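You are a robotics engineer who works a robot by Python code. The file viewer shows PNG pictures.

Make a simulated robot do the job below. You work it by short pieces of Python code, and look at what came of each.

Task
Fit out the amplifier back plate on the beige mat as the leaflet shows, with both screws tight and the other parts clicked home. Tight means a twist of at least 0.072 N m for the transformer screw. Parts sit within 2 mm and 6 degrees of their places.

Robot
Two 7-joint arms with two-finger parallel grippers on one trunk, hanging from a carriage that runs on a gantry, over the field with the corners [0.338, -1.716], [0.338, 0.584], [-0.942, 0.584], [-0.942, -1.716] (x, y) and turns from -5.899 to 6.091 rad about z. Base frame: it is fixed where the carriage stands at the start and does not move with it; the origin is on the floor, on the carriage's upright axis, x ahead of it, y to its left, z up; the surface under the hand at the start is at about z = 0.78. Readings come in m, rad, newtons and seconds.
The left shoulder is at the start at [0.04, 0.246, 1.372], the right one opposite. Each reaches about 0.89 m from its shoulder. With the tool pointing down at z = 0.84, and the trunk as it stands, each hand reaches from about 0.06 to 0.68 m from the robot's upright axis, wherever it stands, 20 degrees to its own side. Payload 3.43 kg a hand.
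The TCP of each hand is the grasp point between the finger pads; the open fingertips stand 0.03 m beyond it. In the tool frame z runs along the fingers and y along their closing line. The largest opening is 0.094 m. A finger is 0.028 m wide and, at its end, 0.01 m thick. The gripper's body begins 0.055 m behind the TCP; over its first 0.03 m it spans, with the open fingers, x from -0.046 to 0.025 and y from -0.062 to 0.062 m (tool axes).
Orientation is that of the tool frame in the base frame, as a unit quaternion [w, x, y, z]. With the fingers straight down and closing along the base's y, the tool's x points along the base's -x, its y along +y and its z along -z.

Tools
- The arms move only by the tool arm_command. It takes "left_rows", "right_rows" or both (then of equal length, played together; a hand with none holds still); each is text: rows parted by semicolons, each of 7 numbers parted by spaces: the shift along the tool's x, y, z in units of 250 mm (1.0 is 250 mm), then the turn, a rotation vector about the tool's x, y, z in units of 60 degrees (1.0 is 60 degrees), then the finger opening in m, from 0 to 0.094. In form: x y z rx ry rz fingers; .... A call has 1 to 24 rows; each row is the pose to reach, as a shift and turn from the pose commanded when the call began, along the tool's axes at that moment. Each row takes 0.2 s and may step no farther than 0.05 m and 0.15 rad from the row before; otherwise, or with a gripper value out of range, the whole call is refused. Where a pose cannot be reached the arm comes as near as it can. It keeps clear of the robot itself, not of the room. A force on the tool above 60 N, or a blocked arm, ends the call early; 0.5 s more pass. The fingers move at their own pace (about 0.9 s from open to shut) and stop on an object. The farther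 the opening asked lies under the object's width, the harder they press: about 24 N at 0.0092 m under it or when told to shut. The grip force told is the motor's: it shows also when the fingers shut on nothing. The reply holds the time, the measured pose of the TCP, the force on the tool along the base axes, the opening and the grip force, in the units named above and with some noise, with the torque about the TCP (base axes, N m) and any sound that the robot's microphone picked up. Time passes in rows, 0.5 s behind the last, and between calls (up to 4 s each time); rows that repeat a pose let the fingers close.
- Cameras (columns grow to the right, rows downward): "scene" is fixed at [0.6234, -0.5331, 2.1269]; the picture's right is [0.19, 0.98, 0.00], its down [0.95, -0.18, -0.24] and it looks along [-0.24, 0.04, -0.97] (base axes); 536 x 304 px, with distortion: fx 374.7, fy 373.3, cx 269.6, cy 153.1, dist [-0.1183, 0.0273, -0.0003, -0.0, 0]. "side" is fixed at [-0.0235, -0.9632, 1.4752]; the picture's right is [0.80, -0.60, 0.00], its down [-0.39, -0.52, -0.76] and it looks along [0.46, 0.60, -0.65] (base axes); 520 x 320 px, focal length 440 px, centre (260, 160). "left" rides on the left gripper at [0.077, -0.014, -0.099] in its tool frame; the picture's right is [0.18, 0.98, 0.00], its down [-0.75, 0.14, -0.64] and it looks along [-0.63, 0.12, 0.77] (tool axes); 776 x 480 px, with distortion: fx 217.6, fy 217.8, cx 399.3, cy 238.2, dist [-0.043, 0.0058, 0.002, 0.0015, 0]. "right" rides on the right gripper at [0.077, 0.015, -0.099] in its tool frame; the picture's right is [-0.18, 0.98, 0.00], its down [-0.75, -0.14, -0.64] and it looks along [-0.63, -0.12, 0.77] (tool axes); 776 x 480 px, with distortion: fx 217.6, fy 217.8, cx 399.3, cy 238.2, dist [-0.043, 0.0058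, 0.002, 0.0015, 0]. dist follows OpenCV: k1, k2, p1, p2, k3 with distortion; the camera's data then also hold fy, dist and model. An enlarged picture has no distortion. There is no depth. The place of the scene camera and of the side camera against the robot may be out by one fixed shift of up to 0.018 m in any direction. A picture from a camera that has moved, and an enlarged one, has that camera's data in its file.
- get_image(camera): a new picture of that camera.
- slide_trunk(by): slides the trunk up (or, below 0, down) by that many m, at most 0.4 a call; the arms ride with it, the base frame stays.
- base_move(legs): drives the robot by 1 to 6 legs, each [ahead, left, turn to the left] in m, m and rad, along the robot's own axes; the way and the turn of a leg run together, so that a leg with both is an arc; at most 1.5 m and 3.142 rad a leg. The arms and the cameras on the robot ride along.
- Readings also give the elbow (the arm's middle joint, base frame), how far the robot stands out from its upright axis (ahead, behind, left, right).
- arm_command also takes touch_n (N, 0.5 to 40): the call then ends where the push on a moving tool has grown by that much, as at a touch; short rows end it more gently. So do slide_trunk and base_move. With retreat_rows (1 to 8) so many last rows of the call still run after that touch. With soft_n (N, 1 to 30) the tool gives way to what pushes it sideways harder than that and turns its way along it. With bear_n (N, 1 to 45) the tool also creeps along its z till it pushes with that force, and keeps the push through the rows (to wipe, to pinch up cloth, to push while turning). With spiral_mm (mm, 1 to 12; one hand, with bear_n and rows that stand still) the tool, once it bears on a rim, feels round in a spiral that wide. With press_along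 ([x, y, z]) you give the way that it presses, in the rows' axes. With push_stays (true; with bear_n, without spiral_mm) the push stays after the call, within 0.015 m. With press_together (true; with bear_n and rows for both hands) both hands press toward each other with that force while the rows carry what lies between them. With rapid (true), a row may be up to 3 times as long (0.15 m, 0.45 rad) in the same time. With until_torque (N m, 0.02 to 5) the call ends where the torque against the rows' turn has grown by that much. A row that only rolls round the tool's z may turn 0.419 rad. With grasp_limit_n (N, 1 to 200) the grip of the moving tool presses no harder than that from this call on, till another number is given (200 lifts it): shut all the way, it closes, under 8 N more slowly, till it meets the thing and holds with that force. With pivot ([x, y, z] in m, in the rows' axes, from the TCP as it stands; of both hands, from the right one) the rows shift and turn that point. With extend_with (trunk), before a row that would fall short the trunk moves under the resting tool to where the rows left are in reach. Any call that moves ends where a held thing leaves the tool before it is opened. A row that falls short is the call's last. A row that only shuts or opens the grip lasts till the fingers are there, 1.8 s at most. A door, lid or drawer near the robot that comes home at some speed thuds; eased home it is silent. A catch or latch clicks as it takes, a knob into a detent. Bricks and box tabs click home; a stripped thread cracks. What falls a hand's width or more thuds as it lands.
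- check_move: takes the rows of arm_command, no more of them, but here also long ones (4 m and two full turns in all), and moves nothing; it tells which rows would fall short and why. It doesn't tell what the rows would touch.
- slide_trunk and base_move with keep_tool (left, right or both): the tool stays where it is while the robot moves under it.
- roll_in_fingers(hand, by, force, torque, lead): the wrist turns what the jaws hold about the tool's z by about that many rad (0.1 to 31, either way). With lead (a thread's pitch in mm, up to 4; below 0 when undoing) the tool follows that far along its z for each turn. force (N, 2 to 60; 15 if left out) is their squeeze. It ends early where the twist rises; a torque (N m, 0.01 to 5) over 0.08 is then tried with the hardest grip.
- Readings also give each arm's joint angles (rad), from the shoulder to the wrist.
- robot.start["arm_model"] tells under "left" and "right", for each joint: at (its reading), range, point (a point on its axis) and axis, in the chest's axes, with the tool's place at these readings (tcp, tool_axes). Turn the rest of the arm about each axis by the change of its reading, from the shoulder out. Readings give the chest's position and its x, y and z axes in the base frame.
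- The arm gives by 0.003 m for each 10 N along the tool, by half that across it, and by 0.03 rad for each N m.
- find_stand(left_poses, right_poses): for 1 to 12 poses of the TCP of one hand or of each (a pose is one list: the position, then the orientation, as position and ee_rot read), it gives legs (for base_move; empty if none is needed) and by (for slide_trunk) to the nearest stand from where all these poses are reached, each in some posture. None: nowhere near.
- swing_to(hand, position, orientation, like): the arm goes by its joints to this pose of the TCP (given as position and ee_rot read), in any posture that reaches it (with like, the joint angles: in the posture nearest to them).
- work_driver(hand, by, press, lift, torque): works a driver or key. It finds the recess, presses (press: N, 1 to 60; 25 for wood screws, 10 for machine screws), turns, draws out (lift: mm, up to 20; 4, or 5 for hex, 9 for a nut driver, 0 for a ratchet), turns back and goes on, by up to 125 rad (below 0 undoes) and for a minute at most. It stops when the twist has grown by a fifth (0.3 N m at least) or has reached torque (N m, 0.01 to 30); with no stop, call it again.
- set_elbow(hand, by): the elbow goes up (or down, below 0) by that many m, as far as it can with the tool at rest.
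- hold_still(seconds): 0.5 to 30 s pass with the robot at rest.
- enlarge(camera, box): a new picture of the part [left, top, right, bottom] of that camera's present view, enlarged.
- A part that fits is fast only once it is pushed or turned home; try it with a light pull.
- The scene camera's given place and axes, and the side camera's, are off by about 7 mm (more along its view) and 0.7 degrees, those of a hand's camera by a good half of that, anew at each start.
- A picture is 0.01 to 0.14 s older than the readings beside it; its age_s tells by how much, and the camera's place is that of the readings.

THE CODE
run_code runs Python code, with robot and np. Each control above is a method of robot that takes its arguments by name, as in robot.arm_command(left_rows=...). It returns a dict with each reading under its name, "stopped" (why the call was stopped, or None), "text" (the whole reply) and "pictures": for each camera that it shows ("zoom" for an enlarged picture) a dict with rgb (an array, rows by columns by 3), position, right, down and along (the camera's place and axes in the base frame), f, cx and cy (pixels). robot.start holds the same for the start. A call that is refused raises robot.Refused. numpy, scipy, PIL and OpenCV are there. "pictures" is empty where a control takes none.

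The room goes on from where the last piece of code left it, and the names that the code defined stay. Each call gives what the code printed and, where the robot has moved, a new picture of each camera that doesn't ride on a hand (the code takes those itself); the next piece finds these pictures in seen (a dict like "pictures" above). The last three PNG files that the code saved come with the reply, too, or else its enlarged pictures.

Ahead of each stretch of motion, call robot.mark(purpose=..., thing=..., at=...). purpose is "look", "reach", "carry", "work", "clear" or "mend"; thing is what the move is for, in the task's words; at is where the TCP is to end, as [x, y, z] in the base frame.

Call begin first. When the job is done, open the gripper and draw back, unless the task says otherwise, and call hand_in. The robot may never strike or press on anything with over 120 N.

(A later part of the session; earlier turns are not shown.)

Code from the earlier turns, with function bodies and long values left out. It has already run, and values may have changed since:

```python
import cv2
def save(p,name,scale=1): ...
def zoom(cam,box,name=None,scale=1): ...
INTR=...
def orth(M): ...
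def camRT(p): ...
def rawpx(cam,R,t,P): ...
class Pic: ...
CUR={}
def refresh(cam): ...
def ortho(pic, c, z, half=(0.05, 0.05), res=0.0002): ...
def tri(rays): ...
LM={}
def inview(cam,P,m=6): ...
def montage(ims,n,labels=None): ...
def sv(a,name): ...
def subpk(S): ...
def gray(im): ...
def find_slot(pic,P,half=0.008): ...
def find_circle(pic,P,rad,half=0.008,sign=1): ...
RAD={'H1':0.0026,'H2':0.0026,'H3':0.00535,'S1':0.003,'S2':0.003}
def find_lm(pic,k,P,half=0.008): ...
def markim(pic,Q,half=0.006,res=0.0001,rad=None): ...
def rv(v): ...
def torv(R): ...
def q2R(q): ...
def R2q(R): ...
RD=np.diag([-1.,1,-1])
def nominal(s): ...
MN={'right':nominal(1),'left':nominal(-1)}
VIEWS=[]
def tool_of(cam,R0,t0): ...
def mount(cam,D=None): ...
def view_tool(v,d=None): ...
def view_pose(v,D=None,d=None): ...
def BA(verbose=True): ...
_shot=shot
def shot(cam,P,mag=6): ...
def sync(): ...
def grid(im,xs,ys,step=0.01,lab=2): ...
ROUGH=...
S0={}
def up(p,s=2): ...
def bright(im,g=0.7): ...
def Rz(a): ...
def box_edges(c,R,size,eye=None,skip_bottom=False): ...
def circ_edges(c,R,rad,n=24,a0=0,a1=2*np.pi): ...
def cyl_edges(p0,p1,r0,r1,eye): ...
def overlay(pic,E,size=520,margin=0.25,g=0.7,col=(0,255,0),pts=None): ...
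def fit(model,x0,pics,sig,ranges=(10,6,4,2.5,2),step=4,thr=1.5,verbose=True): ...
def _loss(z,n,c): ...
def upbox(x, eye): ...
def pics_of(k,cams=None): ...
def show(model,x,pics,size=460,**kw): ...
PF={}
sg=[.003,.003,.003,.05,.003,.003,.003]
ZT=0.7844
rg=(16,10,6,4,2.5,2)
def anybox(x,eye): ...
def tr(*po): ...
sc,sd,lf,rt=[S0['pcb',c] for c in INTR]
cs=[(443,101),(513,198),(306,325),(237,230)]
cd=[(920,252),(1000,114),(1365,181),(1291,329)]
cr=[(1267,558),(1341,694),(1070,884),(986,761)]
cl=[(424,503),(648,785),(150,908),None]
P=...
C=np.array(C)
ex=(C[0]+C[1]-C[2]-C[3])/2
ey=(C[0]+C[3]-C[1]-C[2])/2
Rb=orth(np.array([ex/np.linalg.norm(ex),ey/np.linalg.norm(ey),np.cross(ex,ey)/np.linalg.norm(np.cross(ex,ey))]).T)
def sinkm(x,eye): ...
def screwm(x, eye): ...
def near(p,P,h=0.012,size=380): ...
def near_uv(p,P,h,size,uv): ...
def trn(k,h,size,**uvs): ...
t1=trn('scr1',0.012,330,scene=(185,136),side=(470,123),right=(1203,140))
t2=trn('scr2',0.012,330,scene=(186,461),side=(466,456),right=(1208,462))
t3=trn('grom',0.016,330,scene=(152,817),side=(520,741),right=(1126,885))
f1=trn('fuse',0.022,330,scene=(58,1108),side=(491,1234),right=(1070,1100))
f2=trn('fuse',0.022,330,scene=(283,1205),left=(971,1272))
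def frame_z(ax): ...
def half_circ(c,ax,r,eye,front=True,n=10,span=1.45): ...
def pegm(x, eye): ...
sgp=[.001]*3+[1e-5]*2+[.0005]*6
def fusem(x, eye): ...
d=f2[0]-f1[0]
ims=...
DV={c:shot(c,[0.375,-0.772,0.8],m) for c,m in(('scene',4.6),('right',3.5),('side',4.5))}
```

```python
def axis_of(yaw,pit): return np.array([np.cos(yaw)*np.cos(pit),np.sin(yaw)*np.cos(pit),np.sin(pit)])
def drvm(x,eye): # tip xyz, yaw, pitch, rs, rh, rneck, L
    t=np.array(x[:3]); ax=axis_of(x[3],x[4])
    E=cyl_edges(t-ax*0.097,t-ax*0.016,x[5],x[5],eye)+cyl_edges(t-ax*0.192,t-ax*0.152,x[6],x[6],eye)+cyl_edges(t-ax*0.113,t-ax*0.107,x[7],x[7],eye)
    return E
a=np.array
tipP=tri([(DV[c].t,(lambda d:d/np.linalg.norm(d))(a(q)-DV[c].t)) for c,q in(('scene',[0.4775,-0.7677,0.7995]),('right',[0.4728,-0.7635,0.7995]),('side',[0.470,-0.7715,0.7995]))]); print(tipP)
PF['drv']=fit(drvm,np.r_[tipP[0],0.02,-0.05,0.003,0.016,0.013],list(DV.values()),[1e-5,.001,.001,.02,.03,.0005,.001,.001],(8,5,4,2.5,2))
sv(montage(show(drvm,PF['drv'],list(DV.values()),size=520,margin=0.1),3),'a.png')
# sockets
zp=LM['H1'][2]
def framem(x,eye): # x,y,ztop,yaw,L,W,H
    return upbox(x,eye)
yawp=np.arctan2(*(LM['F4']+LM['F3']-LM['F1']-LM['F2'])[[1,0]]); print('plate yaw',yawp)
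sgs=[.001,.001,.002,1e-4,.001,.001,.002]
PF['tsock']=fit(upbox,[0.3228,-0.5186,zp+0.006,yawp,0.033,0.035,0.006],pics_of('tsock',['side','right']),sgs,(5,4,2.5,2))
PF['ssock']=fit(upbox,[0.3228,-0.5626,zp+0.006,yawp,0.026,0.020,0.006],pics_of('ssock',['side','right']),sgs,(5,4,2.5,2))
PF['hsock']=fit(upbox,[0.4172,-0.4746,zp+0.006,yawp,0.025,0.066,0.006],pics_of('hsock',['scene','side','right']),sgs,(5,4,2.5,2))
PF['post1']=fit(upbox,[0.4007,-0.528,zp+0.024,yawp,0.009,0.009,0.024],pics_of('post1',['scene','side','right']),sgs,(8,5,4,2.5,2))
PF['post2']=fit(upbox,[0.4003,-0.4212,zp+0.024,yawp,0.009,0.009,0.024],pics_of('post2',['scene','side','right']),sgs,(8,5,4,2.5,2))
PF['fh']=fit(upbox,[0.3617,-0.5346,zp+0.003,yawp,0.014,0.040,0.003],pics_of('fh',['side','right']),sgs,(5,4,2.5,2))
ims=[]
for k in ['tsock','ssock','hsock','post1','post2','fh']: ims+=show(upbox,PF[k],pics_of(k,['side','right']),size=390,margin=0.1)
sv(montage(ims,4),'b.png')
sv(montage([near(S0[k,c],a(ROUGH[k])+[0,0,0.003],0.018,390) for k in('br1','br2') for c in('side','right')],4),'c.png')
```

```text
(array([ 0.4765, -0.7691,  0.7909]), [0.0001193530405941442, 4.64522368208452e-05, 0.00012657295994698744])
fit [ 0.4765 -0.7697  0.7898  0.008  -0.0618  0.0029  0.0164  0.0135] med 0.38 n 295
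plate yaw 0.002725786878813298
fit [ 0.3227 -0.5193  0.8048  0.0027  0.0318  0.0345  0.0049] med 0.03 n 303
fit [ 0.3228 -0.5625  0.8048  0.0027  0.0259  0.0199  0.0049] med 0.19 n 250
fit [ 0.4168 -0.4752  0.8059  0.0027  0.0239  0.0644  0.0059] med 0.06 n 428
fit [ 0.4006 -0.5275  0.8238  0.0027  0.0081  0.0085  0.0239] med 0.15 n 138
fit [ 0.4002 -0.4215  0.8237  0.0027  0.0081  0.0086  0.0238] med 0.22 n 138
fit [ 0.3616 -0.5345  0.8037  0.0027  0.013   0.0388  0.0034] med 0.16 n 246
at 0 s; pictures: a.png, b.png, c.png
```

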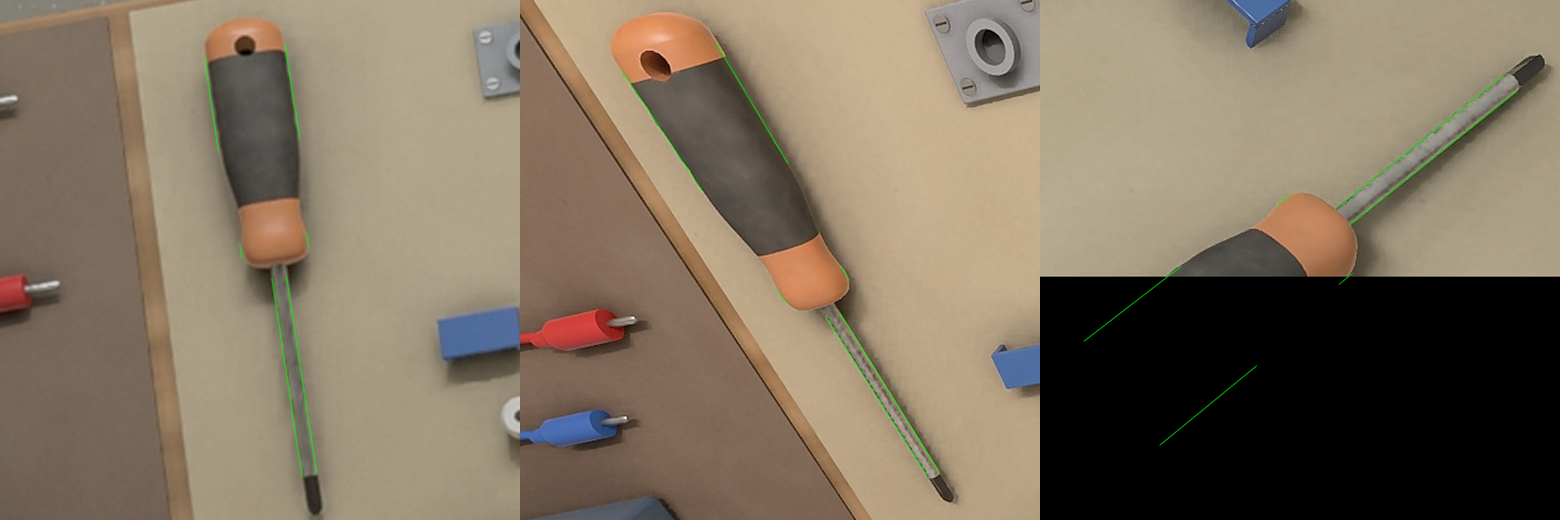

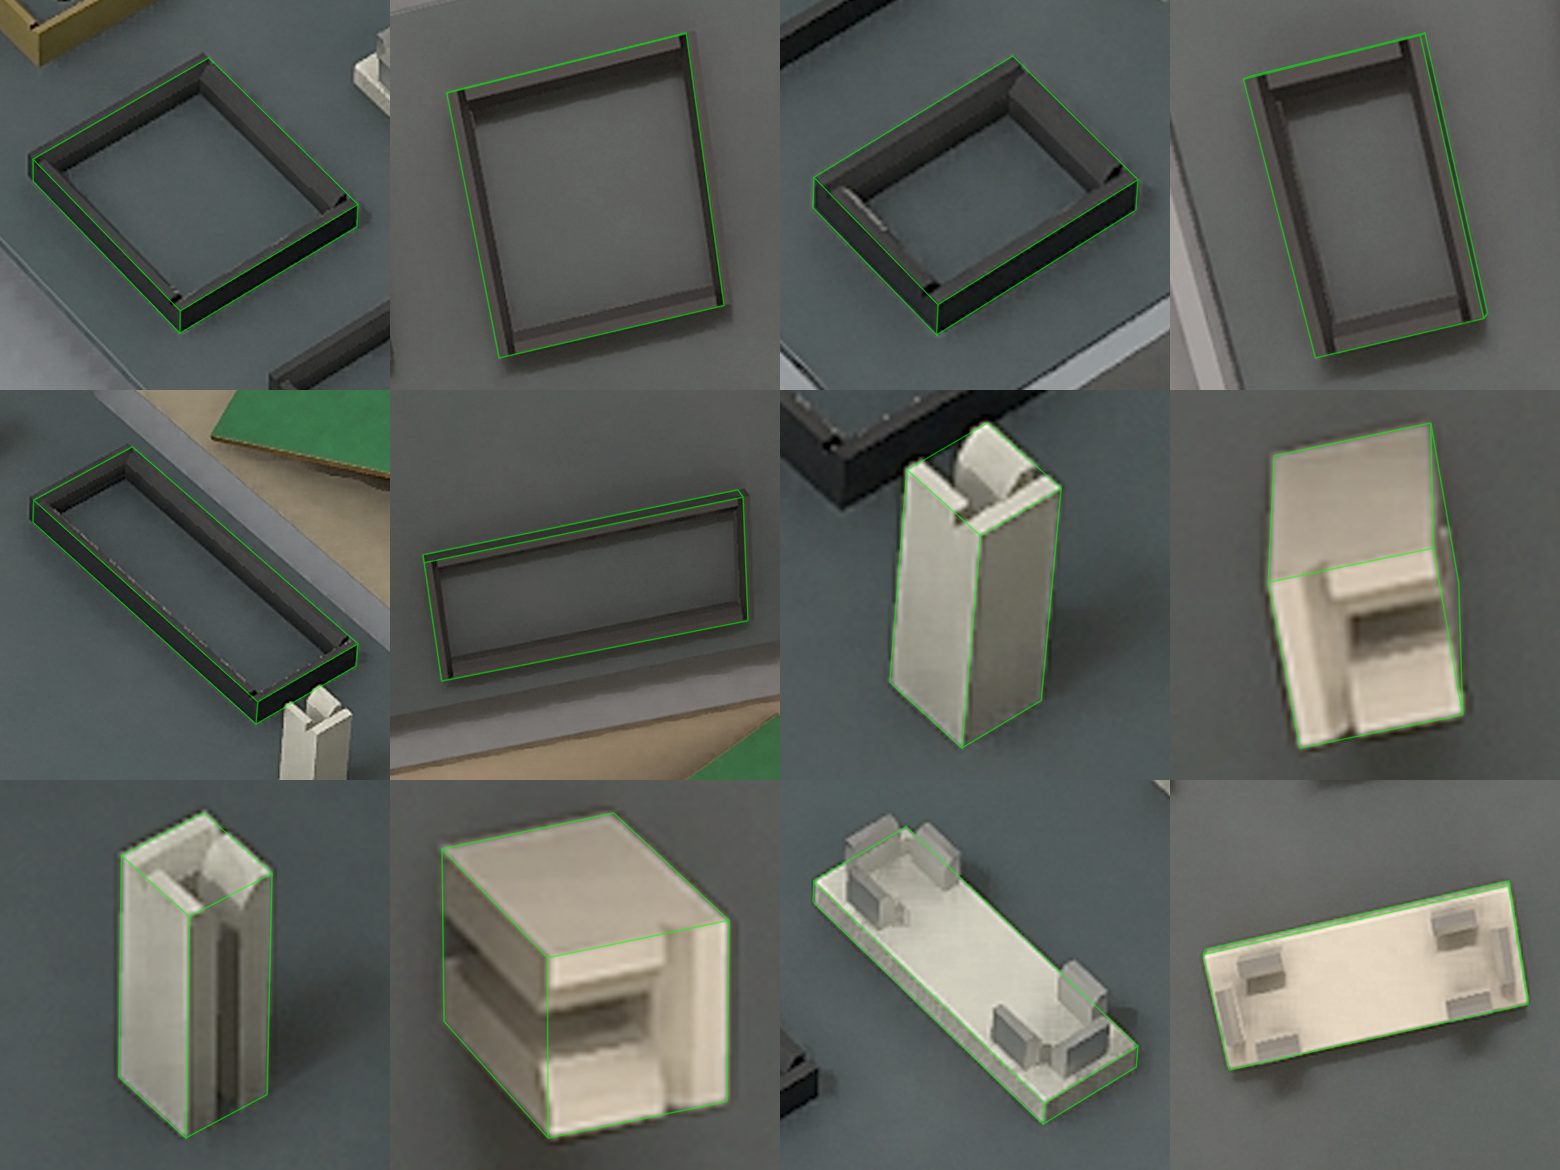

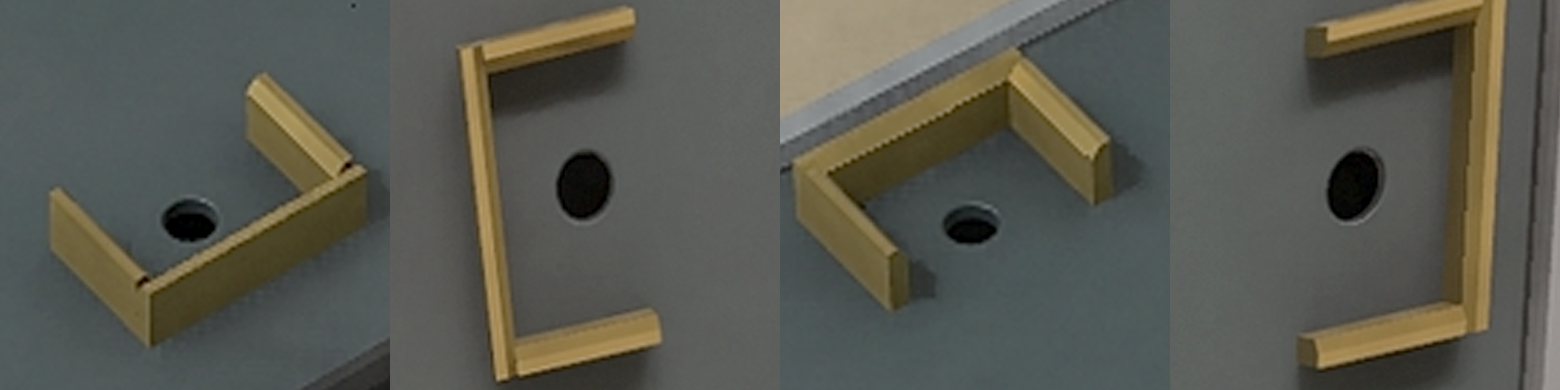

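```python
LM0={k:v.copy() for k,v in LM.items()}; PF0={k:v.copy() for k,v in PF.items()}
AM=robot.start['arm_model']
def rod(k,t):
    K=np.array([[0,-k[2],k[1]],[k[2],0,-k[0]],[-k[1],k[0],0]]); return np.eye(3)+np.sin(t)*K+(1-np.cos(t))*K@K
AMn={h:dict(at=a(m['at']),rg=a(m['range']),pt=a(m['point']),ax=a([a(x)/np.linalg.norm(x) for x in m['axis']]),tcp=a(m['tcp']),R=orth(a(m['tool_axes']).T)) for h,m in AM.items()}
def fk(h,q,full=False):
    m=AMn[h]; R=np.eye(3); t=np.zeros(3); P=[];A=[]
    for i in range(7):
        P.append(R@m['pt'][i]+t); A.append(R@m['ax'][i]); Ri=rod(m['ax'][i],q[i]-m['at'][i]); t=t+R@(m['pt'][i]-Ri@m['pt'][i]); R=R@Ri
    p=R@m['tcp']+t; Rt=R@m['R']
    return (p,Rt,a(P),a(A)) if full else (p,Rt)
def ik(h,p,R,q0,chest,it=60,null=0.15):
    m=AMn[h]; q=a(q0,float).copy(); lo,hi=m['rg'].T; p=a(p)-chest
    for i in range(it):
        pc,Rc,P,A=fk(h,q,True); e=np.r_[p-pc,0.3*torv(R@Rc.T)]; J=np.vstack([np.cross(A,pc-P).T,0.3*A.T])
        Ji=J.T@np.linalg.inv(J@J.T+1e-4*np.eye(6)); g=np.exp(-(q-lo)/0.25)-np.exp(-(hi-q)/0.25)
        dq=Ji@e+(np.eye(7)-Ji@J)@g*(null if i<it-6 else 0); n=abs(dq).max(); q=np.clip(q+dq*min(1,0.3/max(n,1e-9)),lo,hi)
    pc,Rc=fk(h,q); return q,np.linalg.norm(p-pc)+0.3*np.linalg.norm(torv(R@Rc.T)),np.minimum(q-lo,hi-q)
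def down(deg): return Rz(np.radians(deg))@RD
def fromzx(z,x):
    z=a(z,float)/np.linalg.norm(z); x=a(x,float)-z*(z@a(x,float)); x/=np.linalg.norm(x); return a([x,np.cross(z,x),z]).T
dax=axis_of(*PF['drv'][3:5]); Rdrv=fromzx(dax,[0,0,1])
Rp=rv(PF['pcb'][3:6]); nb=Rp[:,2]; cb=-Rp[:,0]; ub=np.cross(nb,cb)
KL=[('strip',[0.443,-0.328,0.814],down(6)),('stripP',[0.3325,-0.437,0.83],down(-90)),('trafo',[0.524,-0.261,0.835],down(-79)),('trafoP',[0.3325,-0.437,0.86],down(-90)),('scr',[0.3325,-0.483,0.84],down(-90)),('handB',[0.40,-0.45,0.97],down(0)),('pcbP',[0.40,-0.475,0.88],down(90)),('fuse',[0.43,-0.25,0.815],down(54)),('fuseP',[0.36,-0.535,0.84],down(90))]
KR=[('drv',[0.30,-0.771,0.80],Rdrv),('drvpre',[0.23,-0.771,0.81],Rdrv),('work1',[0.3325,-0.475,0.995],down(0)),('work2',[0.3325,-0.399,0.995],down(0)),('sink',[0.5,-0.6,0.84],down(0)),('pcb',PF['pcb'][:3]+cb*0.034+nb*0.022,fromzx(-nb,cb)),('handA',[0.434,-0.472,0.925],fromzx([0,1,0],[1,0,0])),('handA2',[0.434,-0.472,0.925],fromzx([1,1,0],[1,-1,0])),('term',[0.27,-0.616,0.82],down(0)),('cover',[0.52,-0.70,0.82],down(-25))]
Q0={h:a(robot.start[h+'_joint angles']) for h in('left','right')}
QN=a([0.3,0.3,0,1.4,0,-1.5,0])
for st in [(0,-0.45,1.372),(-0.08,-0.45,1.372),(-0.08,-0.45,1.46),(-0.15,-0.45,1.372)]:
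    print(st)
    for h,K in(('left',KL),('right',KR)):
        for n,p,R in K:
            q,e,mg=ik(h,p,R,QN,a(st)); q2,e2,mg2=ik(h,p,R,Q0[h],a(st))
            print('  ',h,n.ljust(7),np.round(q,2),'%.3f m%.2f j%d'%(e,mg.min(),mg.argmin()+1),'|',(np.round(q2,2),'%.3f m%.2f'%(e2,mg2.min())) if h=='right' else '')
```

```text
0.66,  1.41, -0.88,  0.64,  2.74]), '0.000 m0.19')
   right work1   [ 0.07  0.05 -0.73  2.07  0.16 -2.01  0.58] 0.041 m0.00 j6 | (array([-1.15,  2.57,  1.11,  2.17, -1.15, -0.13,  3.  ]), '0.300 m0.00')
   right work2   [ 0.17 -0.06 -0.87  1.9   0.19 -2.01  0.7 ] 0.029 m0.00 j6 | (array([-1.15,  2.57,  1.21,  2.12, -1.23, -0.11,  3.  ]), '0.383 m0.00')
   right sink    [ 0.23 -0.05 -0.21  1.37  0.05 -1.6   0.16] 0.000 m0.35 j2 | (array([-1.15,  2.57,  0.62,  1.61, -0.57,  0.03,  2.89]), '0.415 m0.00')
   right pcb     [ 0.45  0.12 -0.8   1.27 -0.56 -1.37 -0.67] 0.000 m0.52 j2 | (array([-1.15,  2.57,  0.77,  1.75, -0.83, -0.44,  1.24]), '0.575 m0.00')
   right handA   [ 0.51  0.53 -1.07  1.23 -0.66  0.82 -1.3 ] 0.000 m0.81 j5 | (array([-1.15,  2.57,  0.33,  1.7 ,  1.25,  0.38, -0.38]), '0.579 m0.00')
   right handA2  [ 0.23  0.61 -1.27  1.61  0.49  0.24 -1.  ] 0.000 m0.90 j4 | (array([-1.15,  2.57,  0.51,  2.24,  1.47, -0.16, -1.67]), '0.890 m0.00')
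   right term    [-0.41  0.15 -0.34  1.98  0.12 -1.54  0.25] 0.000 m0.47 j6 | (array([-1.15,  2.57,  0.57,  2.19, -0.64, -0.56,  3.  ]), '0.405 m0.00')
   right cover   [ 0.27 -0.01 -0.01  1.26  0.13 -1.54  0.31] 0.000 m0.39 j2 | (array([-1.15,  2.57,  0.57,  1.51, -0.57,  0.07,  3.  ]), '0.394 m0.00')
(-0.08, -0.45, 1.372)
   left strip   [ 0.32 -0.08 -0.24  1.16  0.01 -1.5   0.35] 0.000 m0.32 j2 | 
   left stripP  [ 0.13 -0.08 -0.47  1.44 -0.43 -1.6  -0.67] 0.000 m0.32 j2 | 
   left trafo   [ 0.66  0.03 -0.15  0.74 -0.57 -1.36 -0.72] 0.000 m0.43 j2 | 
   left trafoP  [ 0.11 -0.1  -0.47  1.54 -0.31 -1.69 -0.79] 0.000 m0.31 j2 | 
   left scr     [ 0.19 -0.13 -0.56  1.37 -0.39 -1.61 -0.61] 0.000 m0.27 j2 | 
   left handB   [ 0.37 -0.13 -0.59  1.53  0.28 -1.92  0.33] 0.000 m0.09 j6 | 
   left pcbP    [ 0.35 -0.21 -0.62  1.24  0.52 -1.66  1.7 ] 0.000 m0.19 j2 | 
   left fuse    [ 0.25 -0.05 -0.13  1.27  0.34 -1.52  0.74] 0.000 m0.35 j2 | 
   left fuseP   [ 0.3  -0.28 -0.69  1.13  0.34 -1.53  1.97] 0.000 m0.12 j2 | 
   right drv     [ 0.77  0.27 -2.57  1.07 -1.38 -2.01  1.13] 0.056 m0.00 j3 | (array([-0.29, -0.19,  0.66,  1.27, -0.79,  0.45,  2.73]), '0.000 m0.21')
   right drvpre  [ 0.77  0.37 -2.57  1.34 -1.08 -2.01  0.83] 0.113 m0.00 j3 | (array([-0.46, -0.22,  0.66,  1.39, -0.82,  0.51,  2.76]), '0.000 m0.18')
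   right work1   [ 0.22 -0.04 -0.62  1.85  0.21 -2.01  0.43] 0.023 m0.00 j6 | (array([-1.15,  2.57,  1.07,  1.94, -1.07, -0.02,  3.  ]), '0.296 m0.00')
   right work2   [ 0.31 -0.14 -0.76  1.68  0.27 -2.01  0.52] 0.004 m0.00 j6 | (array([-1.15,  2.57,  1.17,  1.91, -1.15, -0.03,  3.  ]), '0.389 m0.00')
   right sink    [ 0.5  -0.08 -0.15  0.98 -0.07 -1.49  0.24] 0.000 m0.32 j2 | (array([-1.15,  2.57,  0.62,  1.39, -0.56,  0.18,  2.82]), '0.480 m0.00')
   right pcb     [ 0.67  0.01 -0.81  0.88 -0.54 -1.19 -0.74] 0.000 m0.42 j2 | (array([-1.15,  2.57,  0.76,  1.55, -0.76, -0.3 ,  1.1 ]), '0.610 m0.00')
   right handA   [ 0.75  0.38 -1.26  0.85 -0.6   1.04 -1.23] 0.000 m0.78 j2 | (array([-1.15,  2.57,  0.39,  1.5 ,  1.27,  0.42, -0.19]), '0.625 m0.00')
   right handA2  [ 0.39  0.52 -1.27  1.41  0.43  0.26 -0.87] 0.000 m0.92 j2 | (array([-1.15,  2.57,  0.48,  1.99,  1.47, -0.38, -1.02]), '0.750 m0.00')
   right term    [-0.2   0.06 -0.28  1.8   0.12 -1.59  0.17] 0.000 m0.42 j6 | (array([-1.15,  2.57,  0.53,  1.99, -0.53, -0.32,  3.  ]), '0.383 m0.00')
   right cover   [ 0.57 -0.    0.01  0.82  0.03 -1.39  0.4 ] 0.000 m0.40 j2 | (array([-1.15,  2.57,  0.57,  1.27, -0.55,  0.24,  3.  ]), '0.464 m0.00')
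(-0.08, -0.45, 1.46)
   left strip   [ 0.45 -0.07 -0.27  0.73 -0.14 -1.18  0.51] 0.000 m0.33 j2 | 
   left stripP  [ 0.27 -0.02 -0.63  1.1  -0.53 -1.29 -0.45] 0.000 m0.39 j2 | 
   left trafo   [ 0.72 -0.07 -0.08  0.38  0.   -1.09 -1.28] 0.016 m0.33 j2 | 
   left trafoP  [ 0.21 -0.03 -0.55  1.23 -0.53 -1.4  -0.49] 0.000 m0.37 j2 | 
   left scr     [ 0.32 -0.09 -0.69  1.02 -0.51 -1.29 -0.39] 0.000 m0.31 j2 | 
   left handB   [ 0.3  -0.16 -0.53  1.34  0.16 -1.68  0.38] 0.000 m0.24 j2 | 
   left pcbP    [ 0.35 -0.25 -0.5   0.97  0.19 -1.39  1.94] 0.000 m0.16 j2 | 
   left fuse    [ 0.33 -0.06 -0.07  0.91  0.11 -1.24  0.92] 0.000 m0.34 j2 | 
   left fuseP   [ 0.39 -0.3  -0.63  0.75 -0.   -1.24  2.27] 0.000 m0.10 j2 | 
   right drv     [ 0.62  0.05 -2.57  0.73 -0.64 -1.63  0.68] 0.231 m0.00 j3 | (array([-1.15,  2.28,  0.53,  2.06,  1.47,  0.67,  2.57]), '1.443 m0.00')
   right drvpre  [ 0.49  0.09 -2.57  0.69 -1.05 -1.84  1.  ] 0.134 m0.00 j3 | (array([-0.26, -0.01,  0.56,  0.78, -0.87,  0.8 ,  2.55]), '0.000 m0.40')
   right work1   [ 0.14 -0.03 -0.62  1.68  0.24 -1.82  0.38] 0.000 m0.19 j6 | (array([-1.15,  2.57,  0.95,  1.9 , -0.94, -0.15,  3.  ]), '0.404 m0.00')
   right work2   [ 0.23 -0.14 -0.73  1.52  0.25 -1.78  0.5 ] 0.000 m0.22 j6 | (array([-1.15,  2.57,  1.07,  1.89, -1.06, -0.16,  3.  ]), '0.488 m0.00')
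   right sink    [ 0.68 -0.09 -0.19  0.43 -0.11 -1.11  0.3 ] 0.000 m0.31 j2 | (array([-1.15,  2.57,  0.56,  1.36, -0.44,  0.1 ,  2.84]), '0.607 m0.00')
   right pcb     [ 0.76 -0.27 -0.67  0.18 -0.   -0.8  -1.28] 0.001 m0.14 j2 | (array([-1.15,  2.57,  0.69,  1.54, -0.65, -0.41,  1.12]), '0.730 m0.00')
   right handA   [ 0.73  0.13 -1.57  0.34  0.    1.35 -0.85] 0.016 m0.30 j4 | (array([-1.15,  2.57,  0.37,  1.47,  1.33,  0.42, -0.32]), '0.773 m0.00')
   right handA2  [ 0.36  0.32 -1.26  0.98  0.48  0.52 -0.83] 0.000 m0.72 j2 | (array([-1.15,  2.57,  0.52,  1.98,  1.47, -0.3 , -1.31]), '0.943 m0.00')
   right term    [-0.16  0.06 -0.25  1.51 -0.06 -1.35  0.32] 0.000 m0.46 j2 | (array([-1.15,  2.57,  0.46,  1.91, -0.39, -0.41,  2.97]), '0.535 m0.00')
   right cover   [ 0.72  0.    0.01  0.33  0.   -1.05  0.43] 0.019 m0.30 j4 | (array([-1.15,  2.57,  0.54,  1.25, -0.45,  0.15,  3.  ]), '0.600 m0.00')
(-0.15, -0.45, 1.372)
   left strip   [ 0.61 -0.11 -0.2   0.73 -0.11 -1.35  0.44] 0.000 m0.29 j2 | 
   left stripP  [ 0.35 -0.13 -0.41  1.16 -0.54 -1.52 -0.61] 0.000 m0.28 j2 | 
   left trafo   [ 0.89 -0.07 -0.06  0.35  0.   -1.23 -1.29] 0.026 m0.31 j4 | 
   left trafoP  [ 0.31 -0.15 -0.38  1.27 -0.44 -1.62 -0.72] 0.000 m0.25 j2 | 
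   left scr     [ 0.4  -0.19 -0.47  1.08 -0.51 -1.51 -0.55] 0.000 m0.21 j2 | 
   left handB   [ 0.53 -0.22 -0.46  1.24  0.24 -1.82  0.27] 0.000 m0.18 j2 | 
   left pcbP    [ 0.54 -0.29 -0.43  0.93  0.26 -1.54  1.83] 0.000 m0.11 j2 | 
   left fuse    [ 0.5  -0.07 -0.07  0.91  0.21 -1.41  0.83] 0.000 m0.33 j2 | 
   left fuseP   [ 0.53 -0.34 -0.52  0.8   0.02 -1.42  2.16] 0.000 m0.06 j2 | 
   right drv     [ 0.9   0.09 -2.57  1.03 -1.25 -1.74  1.17] 0.210 m0.00 j3 | (array([-1.15,  2.32,  0.55,  2.11,  1.47,  0.47,  2.6 ]), '1.335 m0.00')
   right drvpre  [ 0.81  0.3  -2.57  1.16 -1.33 -2.01  1.07] 0.062 m0.00 j3 | (array([-0.31, -0.21,  0.66,  1.32, -0.78,  0.42,  2.75]), '0.000 m0.20')
   right work1   [ 0.37 -0.1  -0.55  1.61  0.27 -1.99  0.3 ] 0.000 m0.01 j6 | (array([-1.15,  2.57,  1.01,  1.73, -0.99,  0.09,  3.  ]), '0.338 m0.00')
   right work2   [ 0.45 -0.22 -0.65  1.44  0.31 -1.94  0.39] 0.000 m0.07 j6 | (array([-1.15,  2.57,  1.12,  1.71, -1.07,  0.06,  3.  ]), '0.429 m0.00')
   right sink    [ 0.94 -0.13 -0.09  0.24  0.   -1.18  0.15] 0.004 m0.20 j4 | (array([-1.15,  2.57,  0.61,  1.19, -0.54,  0.32,  2.78]), '0.554 m0.00')
   right pcb     [ 0.95 -0.29 -0.52  0.11 -0.   -0.9  -1.41] 0.004 m0.08 j4 | (array([-1.15,  2.57,  0.75,  1.38, -0.71, -0.19,  1.01]), '0.661 m0.00')
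   right handA   [ 0.88  0.05 -1.57  0.19  0.    1.43 -0.69] 0.003 m0.15 j4 | (array([ 2.4 ,  2.57,  2.03,  0.03, -1.47, -0.07, -3.  ]), '1.754 m0.00')
   right handA2  [ 0.52  0.42 -1.26  1.18  0.37  0.33 -0.78] 0.000 m0.82 j2 | (array([-1.15,  2.57,  0.44,  1.79,  1.47, -0.44, -0.65]), '0.728 m0.00')
   right term    [-0.01  0.   -0.23  1.61  0.08 -1.59  0.15] 0.000 m0.41 j2 | (array([-1.15,  2.57,  0.55,  1.81, -0.52, -0.15,  2.94]), '0.394 m0.00')
   right cover   [ 0.88  0.    0.    0.33  0.   -1.2   0.43] 0.027 m0.30 j4 | (array([-1.15,  2.57,  0.56,  1.06, -0.51,  0.39,  3.  ]), '0.548 m0.00')
at 0 s; pictures: none, as the robot has not moved
```

```python
QD=a([-0.29,-0.19,0.66,1.27,-0.79,0.45,2.73])
for st in [(0,-0.49,1.372),(0,-0.49,1.44),(-0.04,-0.49,1.372),(-0.04,-0.49,1.44),(-0.02,-0.49,1.47)]:
    out=[]
    for h,K in(('left',KL),('right',KR)):
        for n,p,R in K:
            q,e,mg=ik(h,p,R,QD if n.startswith('drv') else QN,a(st),it=120,null=0.3); out.append('%s %.2f(j%d)%s'%(n,mg.min(),mg.argmin()+1,'!' if e>0.001 else ''))
    print(st,'; '.join(out))
print(robot.find_stand(left_poses=[[float(x) for x in p]+R2q(R) for n,p,R in KL],right_poses=[[float(x) for x in p]+R2q(R) for n,p,R in KR])['text'])
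print(robot.check_move(left_rows='0 0 0.4 0 0 0 0.05; 0 -0.8 0.7 0 0 0 0.05'))
```

```text
(0, -0.49, 1.372) strip 0.39(j2); stripP 0.38(j6); trafo 0.42(j2); trafoP 0.30(j6); scr 0.36(j6); handB 0.01(j6); pcbP 0.26(j6); fuse 0.40(j2); fuseP 0.32(j2); drv 0.17(j2); drvpre 0.16(j2); work1 0.00(j6)!; work2 0.00(j6)!; sink 0.33(j2); pcb 0.45(j2); handA 0.91(j2); handA2 0.91(j2); term 0.45(j6); cover 0.39(j2)
(0, -0.49, 1.44) strip 0.47(j2); stripP 0.51(j2); trafo 0.54(j2); trafoP 0.47(j2); scr 0.45(j2); handB 0.19(j6); pcbP 0.33(j2); fuse 0.45(j2); fuseP 0.29(j2); drv 0.29(j2); drvpre 0.28(j2); work1 0.11(j6); work2 0.14(j6); sink 0.40(j2); pcb 0.41(j2); handA 0.76(j2); handA2 0.78(j2); term 0.60(j2); cover 0.47(j2)
(-0.04, -0.49, 1.372) strip 0.37(j2); stripP 0.38(j6); trafo 0.47(j2); trafoP 0.30(j6); scr 0.36(j6); handB 0.03(j6); pcbP 0.28(j6); fuse 0.39(j2); fuseP 0.26(j2); drv 0.17(j2); drvpre 0.15(j2); work1 0.00(j6)!; work2 0.00(j6)!; sink 0.32(j2); pcb 0.39(j2); handA 0.84(j2); handA2 0.87(j2); term 0.43(j6); cover 0.40(j2)
(-0.04, -0.49, 1.44) strip 0.47(j2); stripP 0.46(j2); trafo 0.51(j2); trafoP 0.42(j2); scr 0.40(j2); handB 0.21(j6); pcbP 0.29(j2); fuse 0.46(j2); fuseP 0.25(j2); drv 0.29(j2); drvpre 0.27(j2); work1 0.13(j6); work2 0.16(j6); sink 0.38(j2); pcb 0.30(j2); handA 0.66(j2); handA2 0.74(j2); term 0.54(j2); cover 0.45(j2)
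(-0.02, -0.49, 1.47) strip 0.50(j2); stripP 0.52(j2); trafo 0.51(j2); trafoP 0.48(j2); scr 0.45(j2); handB 0.28(j6); pcbP 0.31(j2); fuse 0.51(j2); fuseP 0.26(j2); drv 0.40(j2); drvpre 0.37(j2); work1 0.20(j6); work2 0.23(j6); sink 0.40(j2); pcb 0.28(j2); handA 0.55(j4); handA2 0.69(j2); term 0.60(j2); cover 0.46(j2)
legs: [[0.0, -0.3, 0.0], [0.0, 0.0, -0.262]]
by: -0.4
{'stopped': None, 'text': "left hand would fall short: row 1, 2 (row 1: the arm would meet the robot's body; short by 0.01 m and 0.0 rad; no clear posture reaches the last pose from here; with extend_with the robot looks for a place from which the rows are in reach)", 'left hand would fall short': "row 1, 2 (row 1: the arm would meet the robot's body; short by 0.01 m and 0.0 rad; no clear posture reaches the last pose from here; with extend_with the robot looks for a place from which the rows are in reach)", 'pictures': {}}
at 0 s; pictures: scene, side
```

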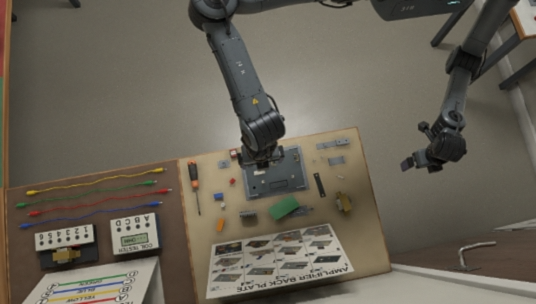

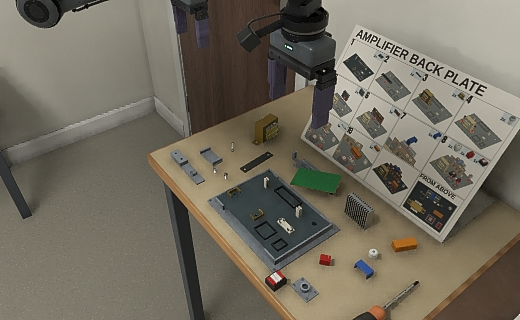

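```python
ST=dict(robot.start); LOG=[]
def upd(r):
    LOG.append({k:v for k,v in r.items() if k!='pictures'}); ST.update({k:v for k,v in r.items() if k!='pictures'}); return r
robot.mark(purpose='reach',thing='insulating strip for the amplifier back plate',at=[0.4415,-0.5322,1.006])
r=upd(robot.base_move(legs=[[-0.02,-0.50,0]])); print(r['text'])
for c in('left','right'): refresh(c)
sv(CUR['left']['rgb'],'a.png')
for c in('left','right'): print(tool_of(c,CUR[c]['R0'],CUR[c]['t0']))
```

```text
time: 3.2
left_position: [0.4436, -0.5241, 1.0059]
left_ee_rot: [0.001, 0.0, 1.0, 0.0]
left_wrist_force: [-0.4, -0.1, 0.3]
left_wrist_torque: [0.0, -0.01, 0.03]
left_grip_width: 0.094
left_grip_force: 0.0
left_joint angles: [0.379, -0.187, -0.616, 1.583, 0.173, -2.004, 0.478]
left_elbow: [0.1642, -0.3263, 1.0751]
right_position: [0.3615, -1.0147, 1.0905]
right_ee_rot: [-0.001, 0.001, 1.0, 0.001]
right_wrist_force: [-0.1, -0.3, 0.6]
right_wrist_torque: [0.04, 0.03, 0.02]
right_grip_width: 0.0936
right_grip_force: 0.0
right_joint angles: [-0.485, 1.836, 0.223, 1.84, -1.244, 0.154, 1.958]
right_elbow: [0.091, -1.0654, 1.4395]
trunk travel left (down, up): [-0.605, 0.176]
robot x, y, heading: [-0.0193, -0.4928, 0.003]
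stands out: [0.514, 0.094, 0.313, 0.645]
chest position: [-0.02, -0.4921, 1.3716]
chest axes: [[1.0, 0.0014, 0.0], [-0.0014, 1.0, -0.0001], [0.0, 0.0001, 1.0]]
(array([[-1.    , -0.0018,  0.0007],
       [-0.0018,  1.    , -0.0016],
       [-0.0007, -0.0016, -1.    ]]), array([ 0.4438, -0.5246,  1.0046]))
(array([[-1.    , -0.0002,  0.0006],
       [-0.0002,  1.    , -0.0008],
       [-0.0006, -0.0008, -1.    ]]), array([ 0.3613, -1.013 ,  1.0892]))
at 3 s; pictures: scene, side, a.png
```

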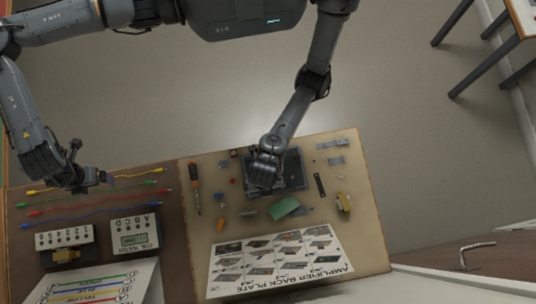

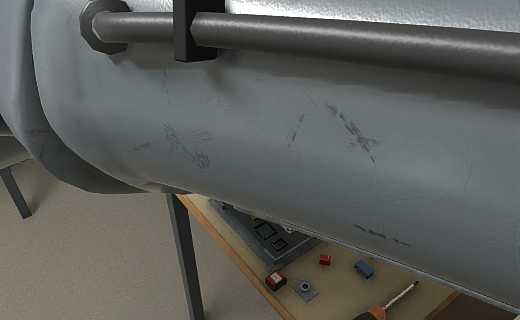

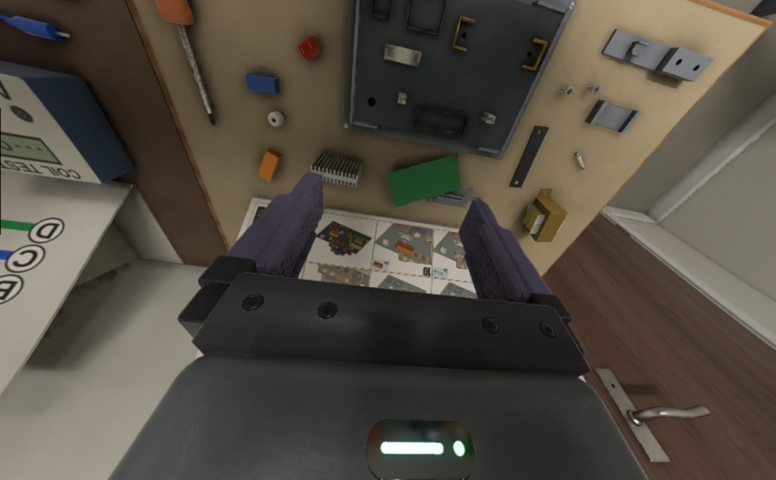

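```python
def rel(A,B): return torv(A[0].T@B[0]),A[0].T@(B[1]-A[1])
print(rel((VIEWS[2]['R0'],VIEWS[2]['t0']),(VIEWS[3]['R0'],VIEWS[3]['t0'])))
print(rel((CUR['left']['R0'],CUR['left']['t0']),(CUR['right']['R0'],CUR['right']['t0'])))
for v in VIEWS[2:4]: print(tool_of(v['cam'],v['R0'],v['t0']))
def observe(cam,half=0.004,add=True,pic=None,skip=()):
    c=refresh(cam)
    if cam not in MN:
        c['view']=[v for v in VIEWS if v['cam']==cam][0]; sync(); return
    v=dict(cam=cam,R0=c['R0'],t0=c['t0'],obs={},d=np.zeros(6),read=a(ST[cam+'_position']),q=a(ST[cam+'_joint angles'])); c['view']=v; c['R'],c['t']=view_pose(v)
    if not add: return v
    ims=[];lab=[];err={}
    for k,P in LM.items():
        if k[0] in 'KT' or k in skip or not inview(cam,P,10): continue
        d=c['t']-P
        if d[2]/np.linalg.norm(d)<0.38: continue
        p=_shot(cam,P); Q,s=find_lm(p,k,P,half); ok=s>(1.7 if k in RAD else 0.83)
        if ok: v['obs'][k]=p.nrm(p.proj(Q)[0]); err[k]=np.round((Q-P)[:2]*1000,2).tolist()
        ims.append(markim(p,Q,rad=RAD.get(k))); lab.append('%s %.2f %s'%(k,s,'' if ok else 'NO'))
    print(cam,err)
    if pic and ims: sv(montage(ims,8,lab),pic)
    if v['obs']: VIEWS.append(v)
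    return v
v=observe('left',0.006,pic='a.png'); v=observe('right',0.008,pic='b.png')
```

```text
(array([-0.0014, -0.237 ,  0.2826]), array([-0.4371, -0.0721, -0.1689]))
(array([ 0.0001, -0.2371,  0.2847]), array([-0.4362, -0.0737, -0.1709]))
(array([[-1.    , -0.0003, -0.0007],
       [-0.0003,  1.    ,  0.0009],
       [ 0.0007,  0.0009, -1.    ]]), array([ 0.4615, -0.0333,  1.0066]))
(array([[-1.    , -0.0004,  0.0007],
       [-0.0004,  1.    ,  0.0005],
       [-0.0007,  0.0005, -1.    ]]), array([ 0.3812, -0.5221,  1.0895]))
left {'F3': [2.06, -2.5], 'F4': [1.32, -1.53], 'H1': [2.17, -1.67], 'H3': [1.33, -1.43], 'S1': [3.43, -4.07], 'S2': [3.53, -4.33], 'P1': [1.79, -2.46], 'P2': [1.78, -2.44], 'P3': [1.59, -2.25]}
right {'F4': [-2.47, -3.7], 'H3': [-2.34, -4.01], 'G1': [-1.63, -3.11], 'G2': [-1.56, -3.43], 'G3': [-1.72, -3.44], 'G4': [-1.77, -3.08], 'P1': [-2.94, -6.39], 'P2': [-3.17, -6.52]}
at 3 s; pictures: a.png, b.png
```

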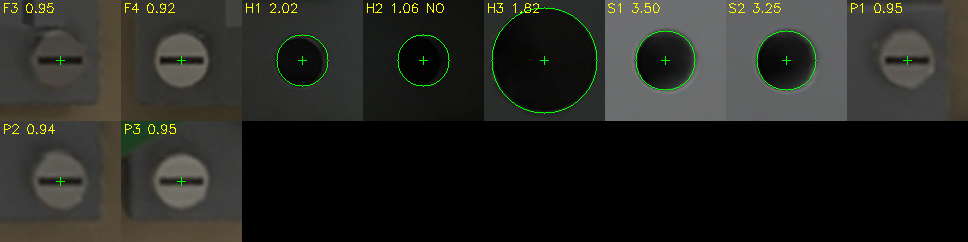

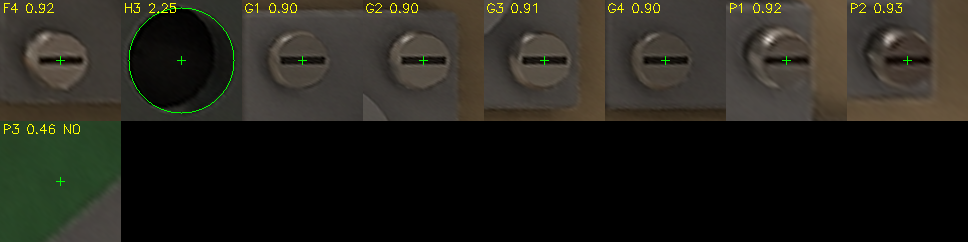

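```python
SP,SR=0.00045,0.0009
def fuse_read(v):
    if 'read' in v and 'fused' not in v:
        Rt,tt=tool_of(v['cam'],v['R0'],v['t0']); v['t0raw']=v['t0'].copy(); v['diff']=Rt.T@(v['read']-tt); v['t0']=v['t0']+(v['read']-tt)/2; v['fused']=True
for v in VIEWS[2:4]: v['read']=a(robot.start[v['cam']+'_position'])
for v in VIEWS: fuse_read(v)
BA(); sync()
def tool_now(h): return view_tool(CUR[h]['view'])
def toolpic(h,Pt,mag=6):
    Rt,tt=tool_now(h); p=_shot(h,tt+Rt@a(Pt,float),mag); p.R,p.t=mount(h); return p
def fing(s,w):
    return box_edges(a([0,s*(w/2+0.005),0.015]),np.eye(3),[0.028,0.01,0.03])
ims=[]
for h in('left','right'):
    for s in(-1,1):
        p=toolpic(h,[0,s*0.05,0.01],4); ims.append(overlay(p,fing(s,ST[h+'_grip_width']),640,margin=0.08,g=0.55))
sv(montage(ims,2),'a.png')
```

```text
rms [0.67, 0.63, 0.43, 0.61, 0.35, 0.49]
scene [ -0.5692 -10.5403  -6.0101   0.7359  -0.7823   1.1509] +- [2.3 1.5 1.2 2.6 3.6 2.2]
side [-0.0448  1.1436 -2.4993 -4.3248  6.5557  1.3883] +- [0.7 1.1 1.  2.1 1.9 2.1]
left [-2.7685  7.6165  1.7787  0.0214 -0.4658  3.5478] +- [1.5 1.2 1.2 1.8 1.8 2.2]
right [-4.3196  0.5804  4.7322 -0.5283  1.449  -3.58  ] +- [1.1 1.2 1.3 1.7 1.8 2.2]
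F1 [ 0.2856 -0.5935  0.7867] [2.   1.74 2.11]
F2 [ 0.2852 -0.3715  0.7865] [2.01 1.76 2.11]
F3 [ 0.4471 -0.3713  0.7867] [2.03 1.76 2.11]
F4 [ 0.4476 -0.5934  0.7872] [2.01 1.74 2.11]
H1 [ 0.3323 -0.4745  0.7976] [2.   1.74 2.11]
H2 [ 0.3321 -0.3986  0.7976] [2.01 1.75 2.11]
H3 [ 0.4125 -0.5622  0.7978] [2.   1.74 2.1 ]
G1 [ 0.2937 -0.6747  0.7864] [2.   1.74 2.11]
G2 [ 0.2936 -0.6407  0.7863] [2.   1.74 2.11]
G3 [ 0.3137 -0.6406  0.7863] [2.   1.74 2.11]
G4 [ 0.3137 -0.6747  0.7864] [2.   1.74 2.11]
S1 [ 0.2998 -0.2237  0.795 ] [2.04 1.8  2.12]
S2 [ 0.2997 -0.1977  0.795 ] [2.05 1.81 2.12]
P1 [ 0.5103 -0.3932  0.7862] [2.03 1.76 2.11]
P2 [ 0.5362 -0.3933  0.7864] [2.04 1.77 2.11]
P3 [ 0.5363 -0.4511  0.7863] [2.03 1.76 2.11]
at 3 s; pictures: a.png
```

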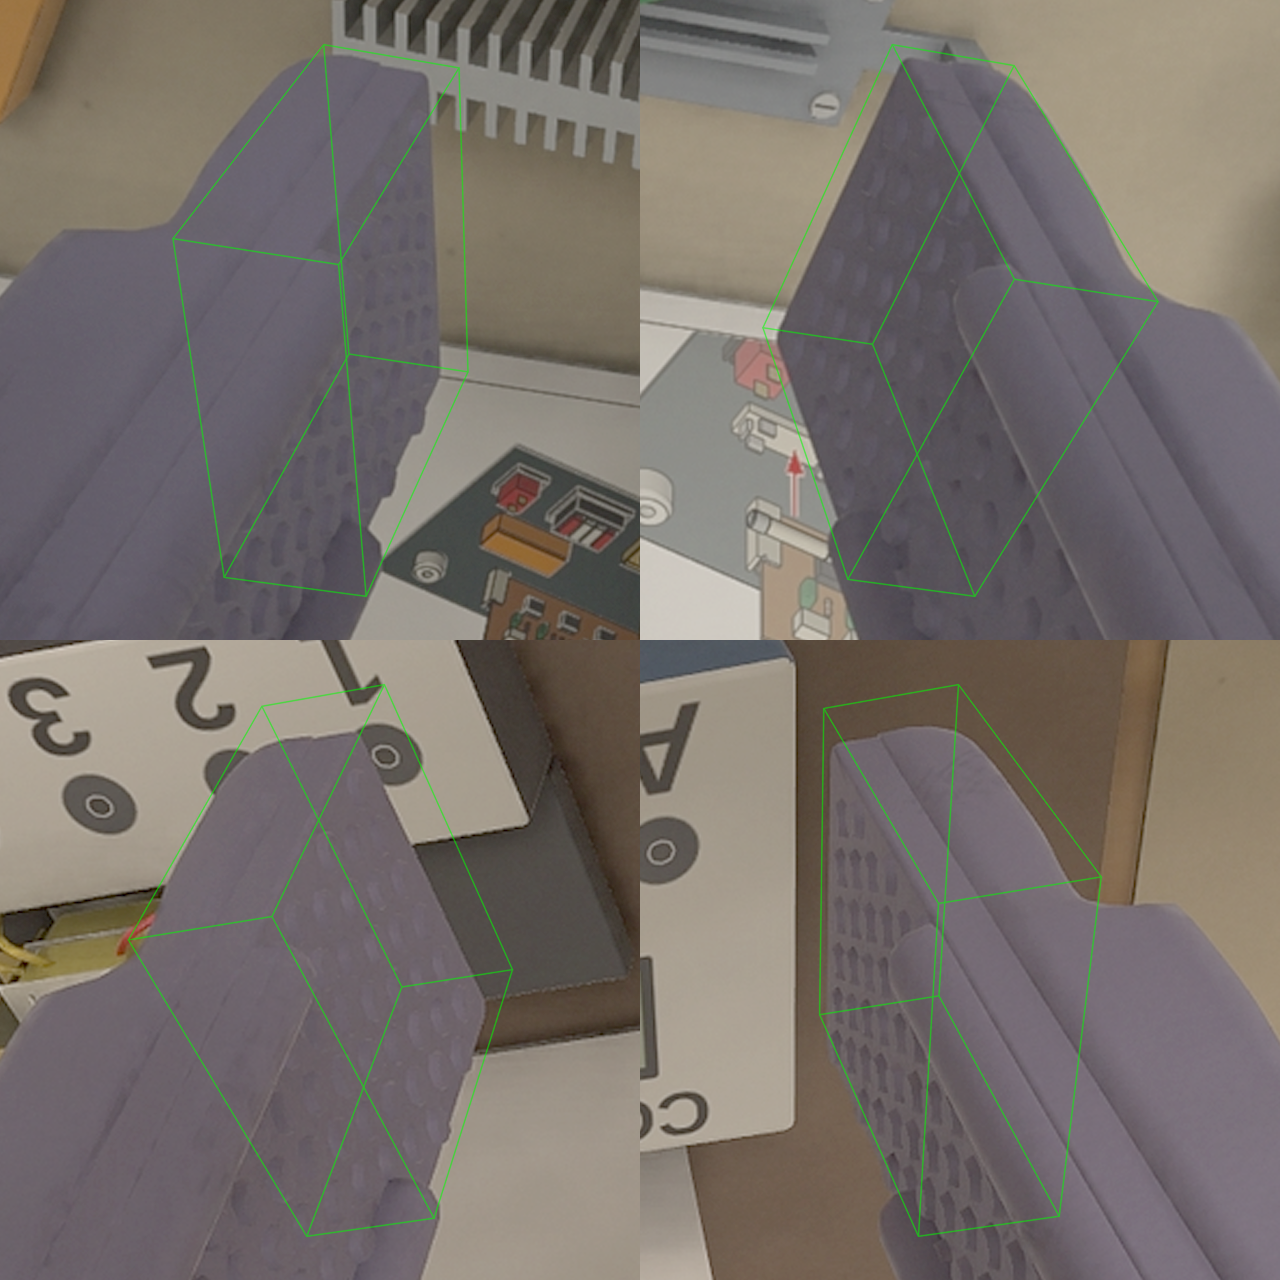

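```python
def rawshot(h,u,v,mag=6):
    I=INTR[h]; w=I['w']/mag; hh=I['h']/mag; l=min(max(u-w/2,0),I['w']-w); tp=min(max(v-hh/2,0),I['h']-hh)
    p=Pic(h,robot.enlarge(camera=h,box=[float(l),float(tp),float(l+w),float(tp+hh)])['pictures']['zoom']); return p
BP={'left':[(253,301),(328,310),(490,325),(548,330)],'right':[(266,321),(317,316),(458,301),(522,293)]}
BPic={h:[rawshot(h,*u) for u in BP[h]] for h in BP}
sv(montage([bright(cv2.resize(p.rgb[140:340,288:488],None,fx=2,fy=2,interpolation=cv2.INTER_CUBIC),0.5) for h in BP for p in BPic[h]],4),'a.png')
FPic={(h,s):toolpic(h,[0,s*0.049,0.028],6) for h in BP for s in(-1,1)}
sv(montage([bright(cv2.resize(p.rgb[90:390,288:488],None,fx=2,fy=2,interpolation=cv2.INTER_CUBIC),0.6) for p in FPic.values()],4),'b.png')
```

```text
at 3 s; pictures: a.png, b.png
```

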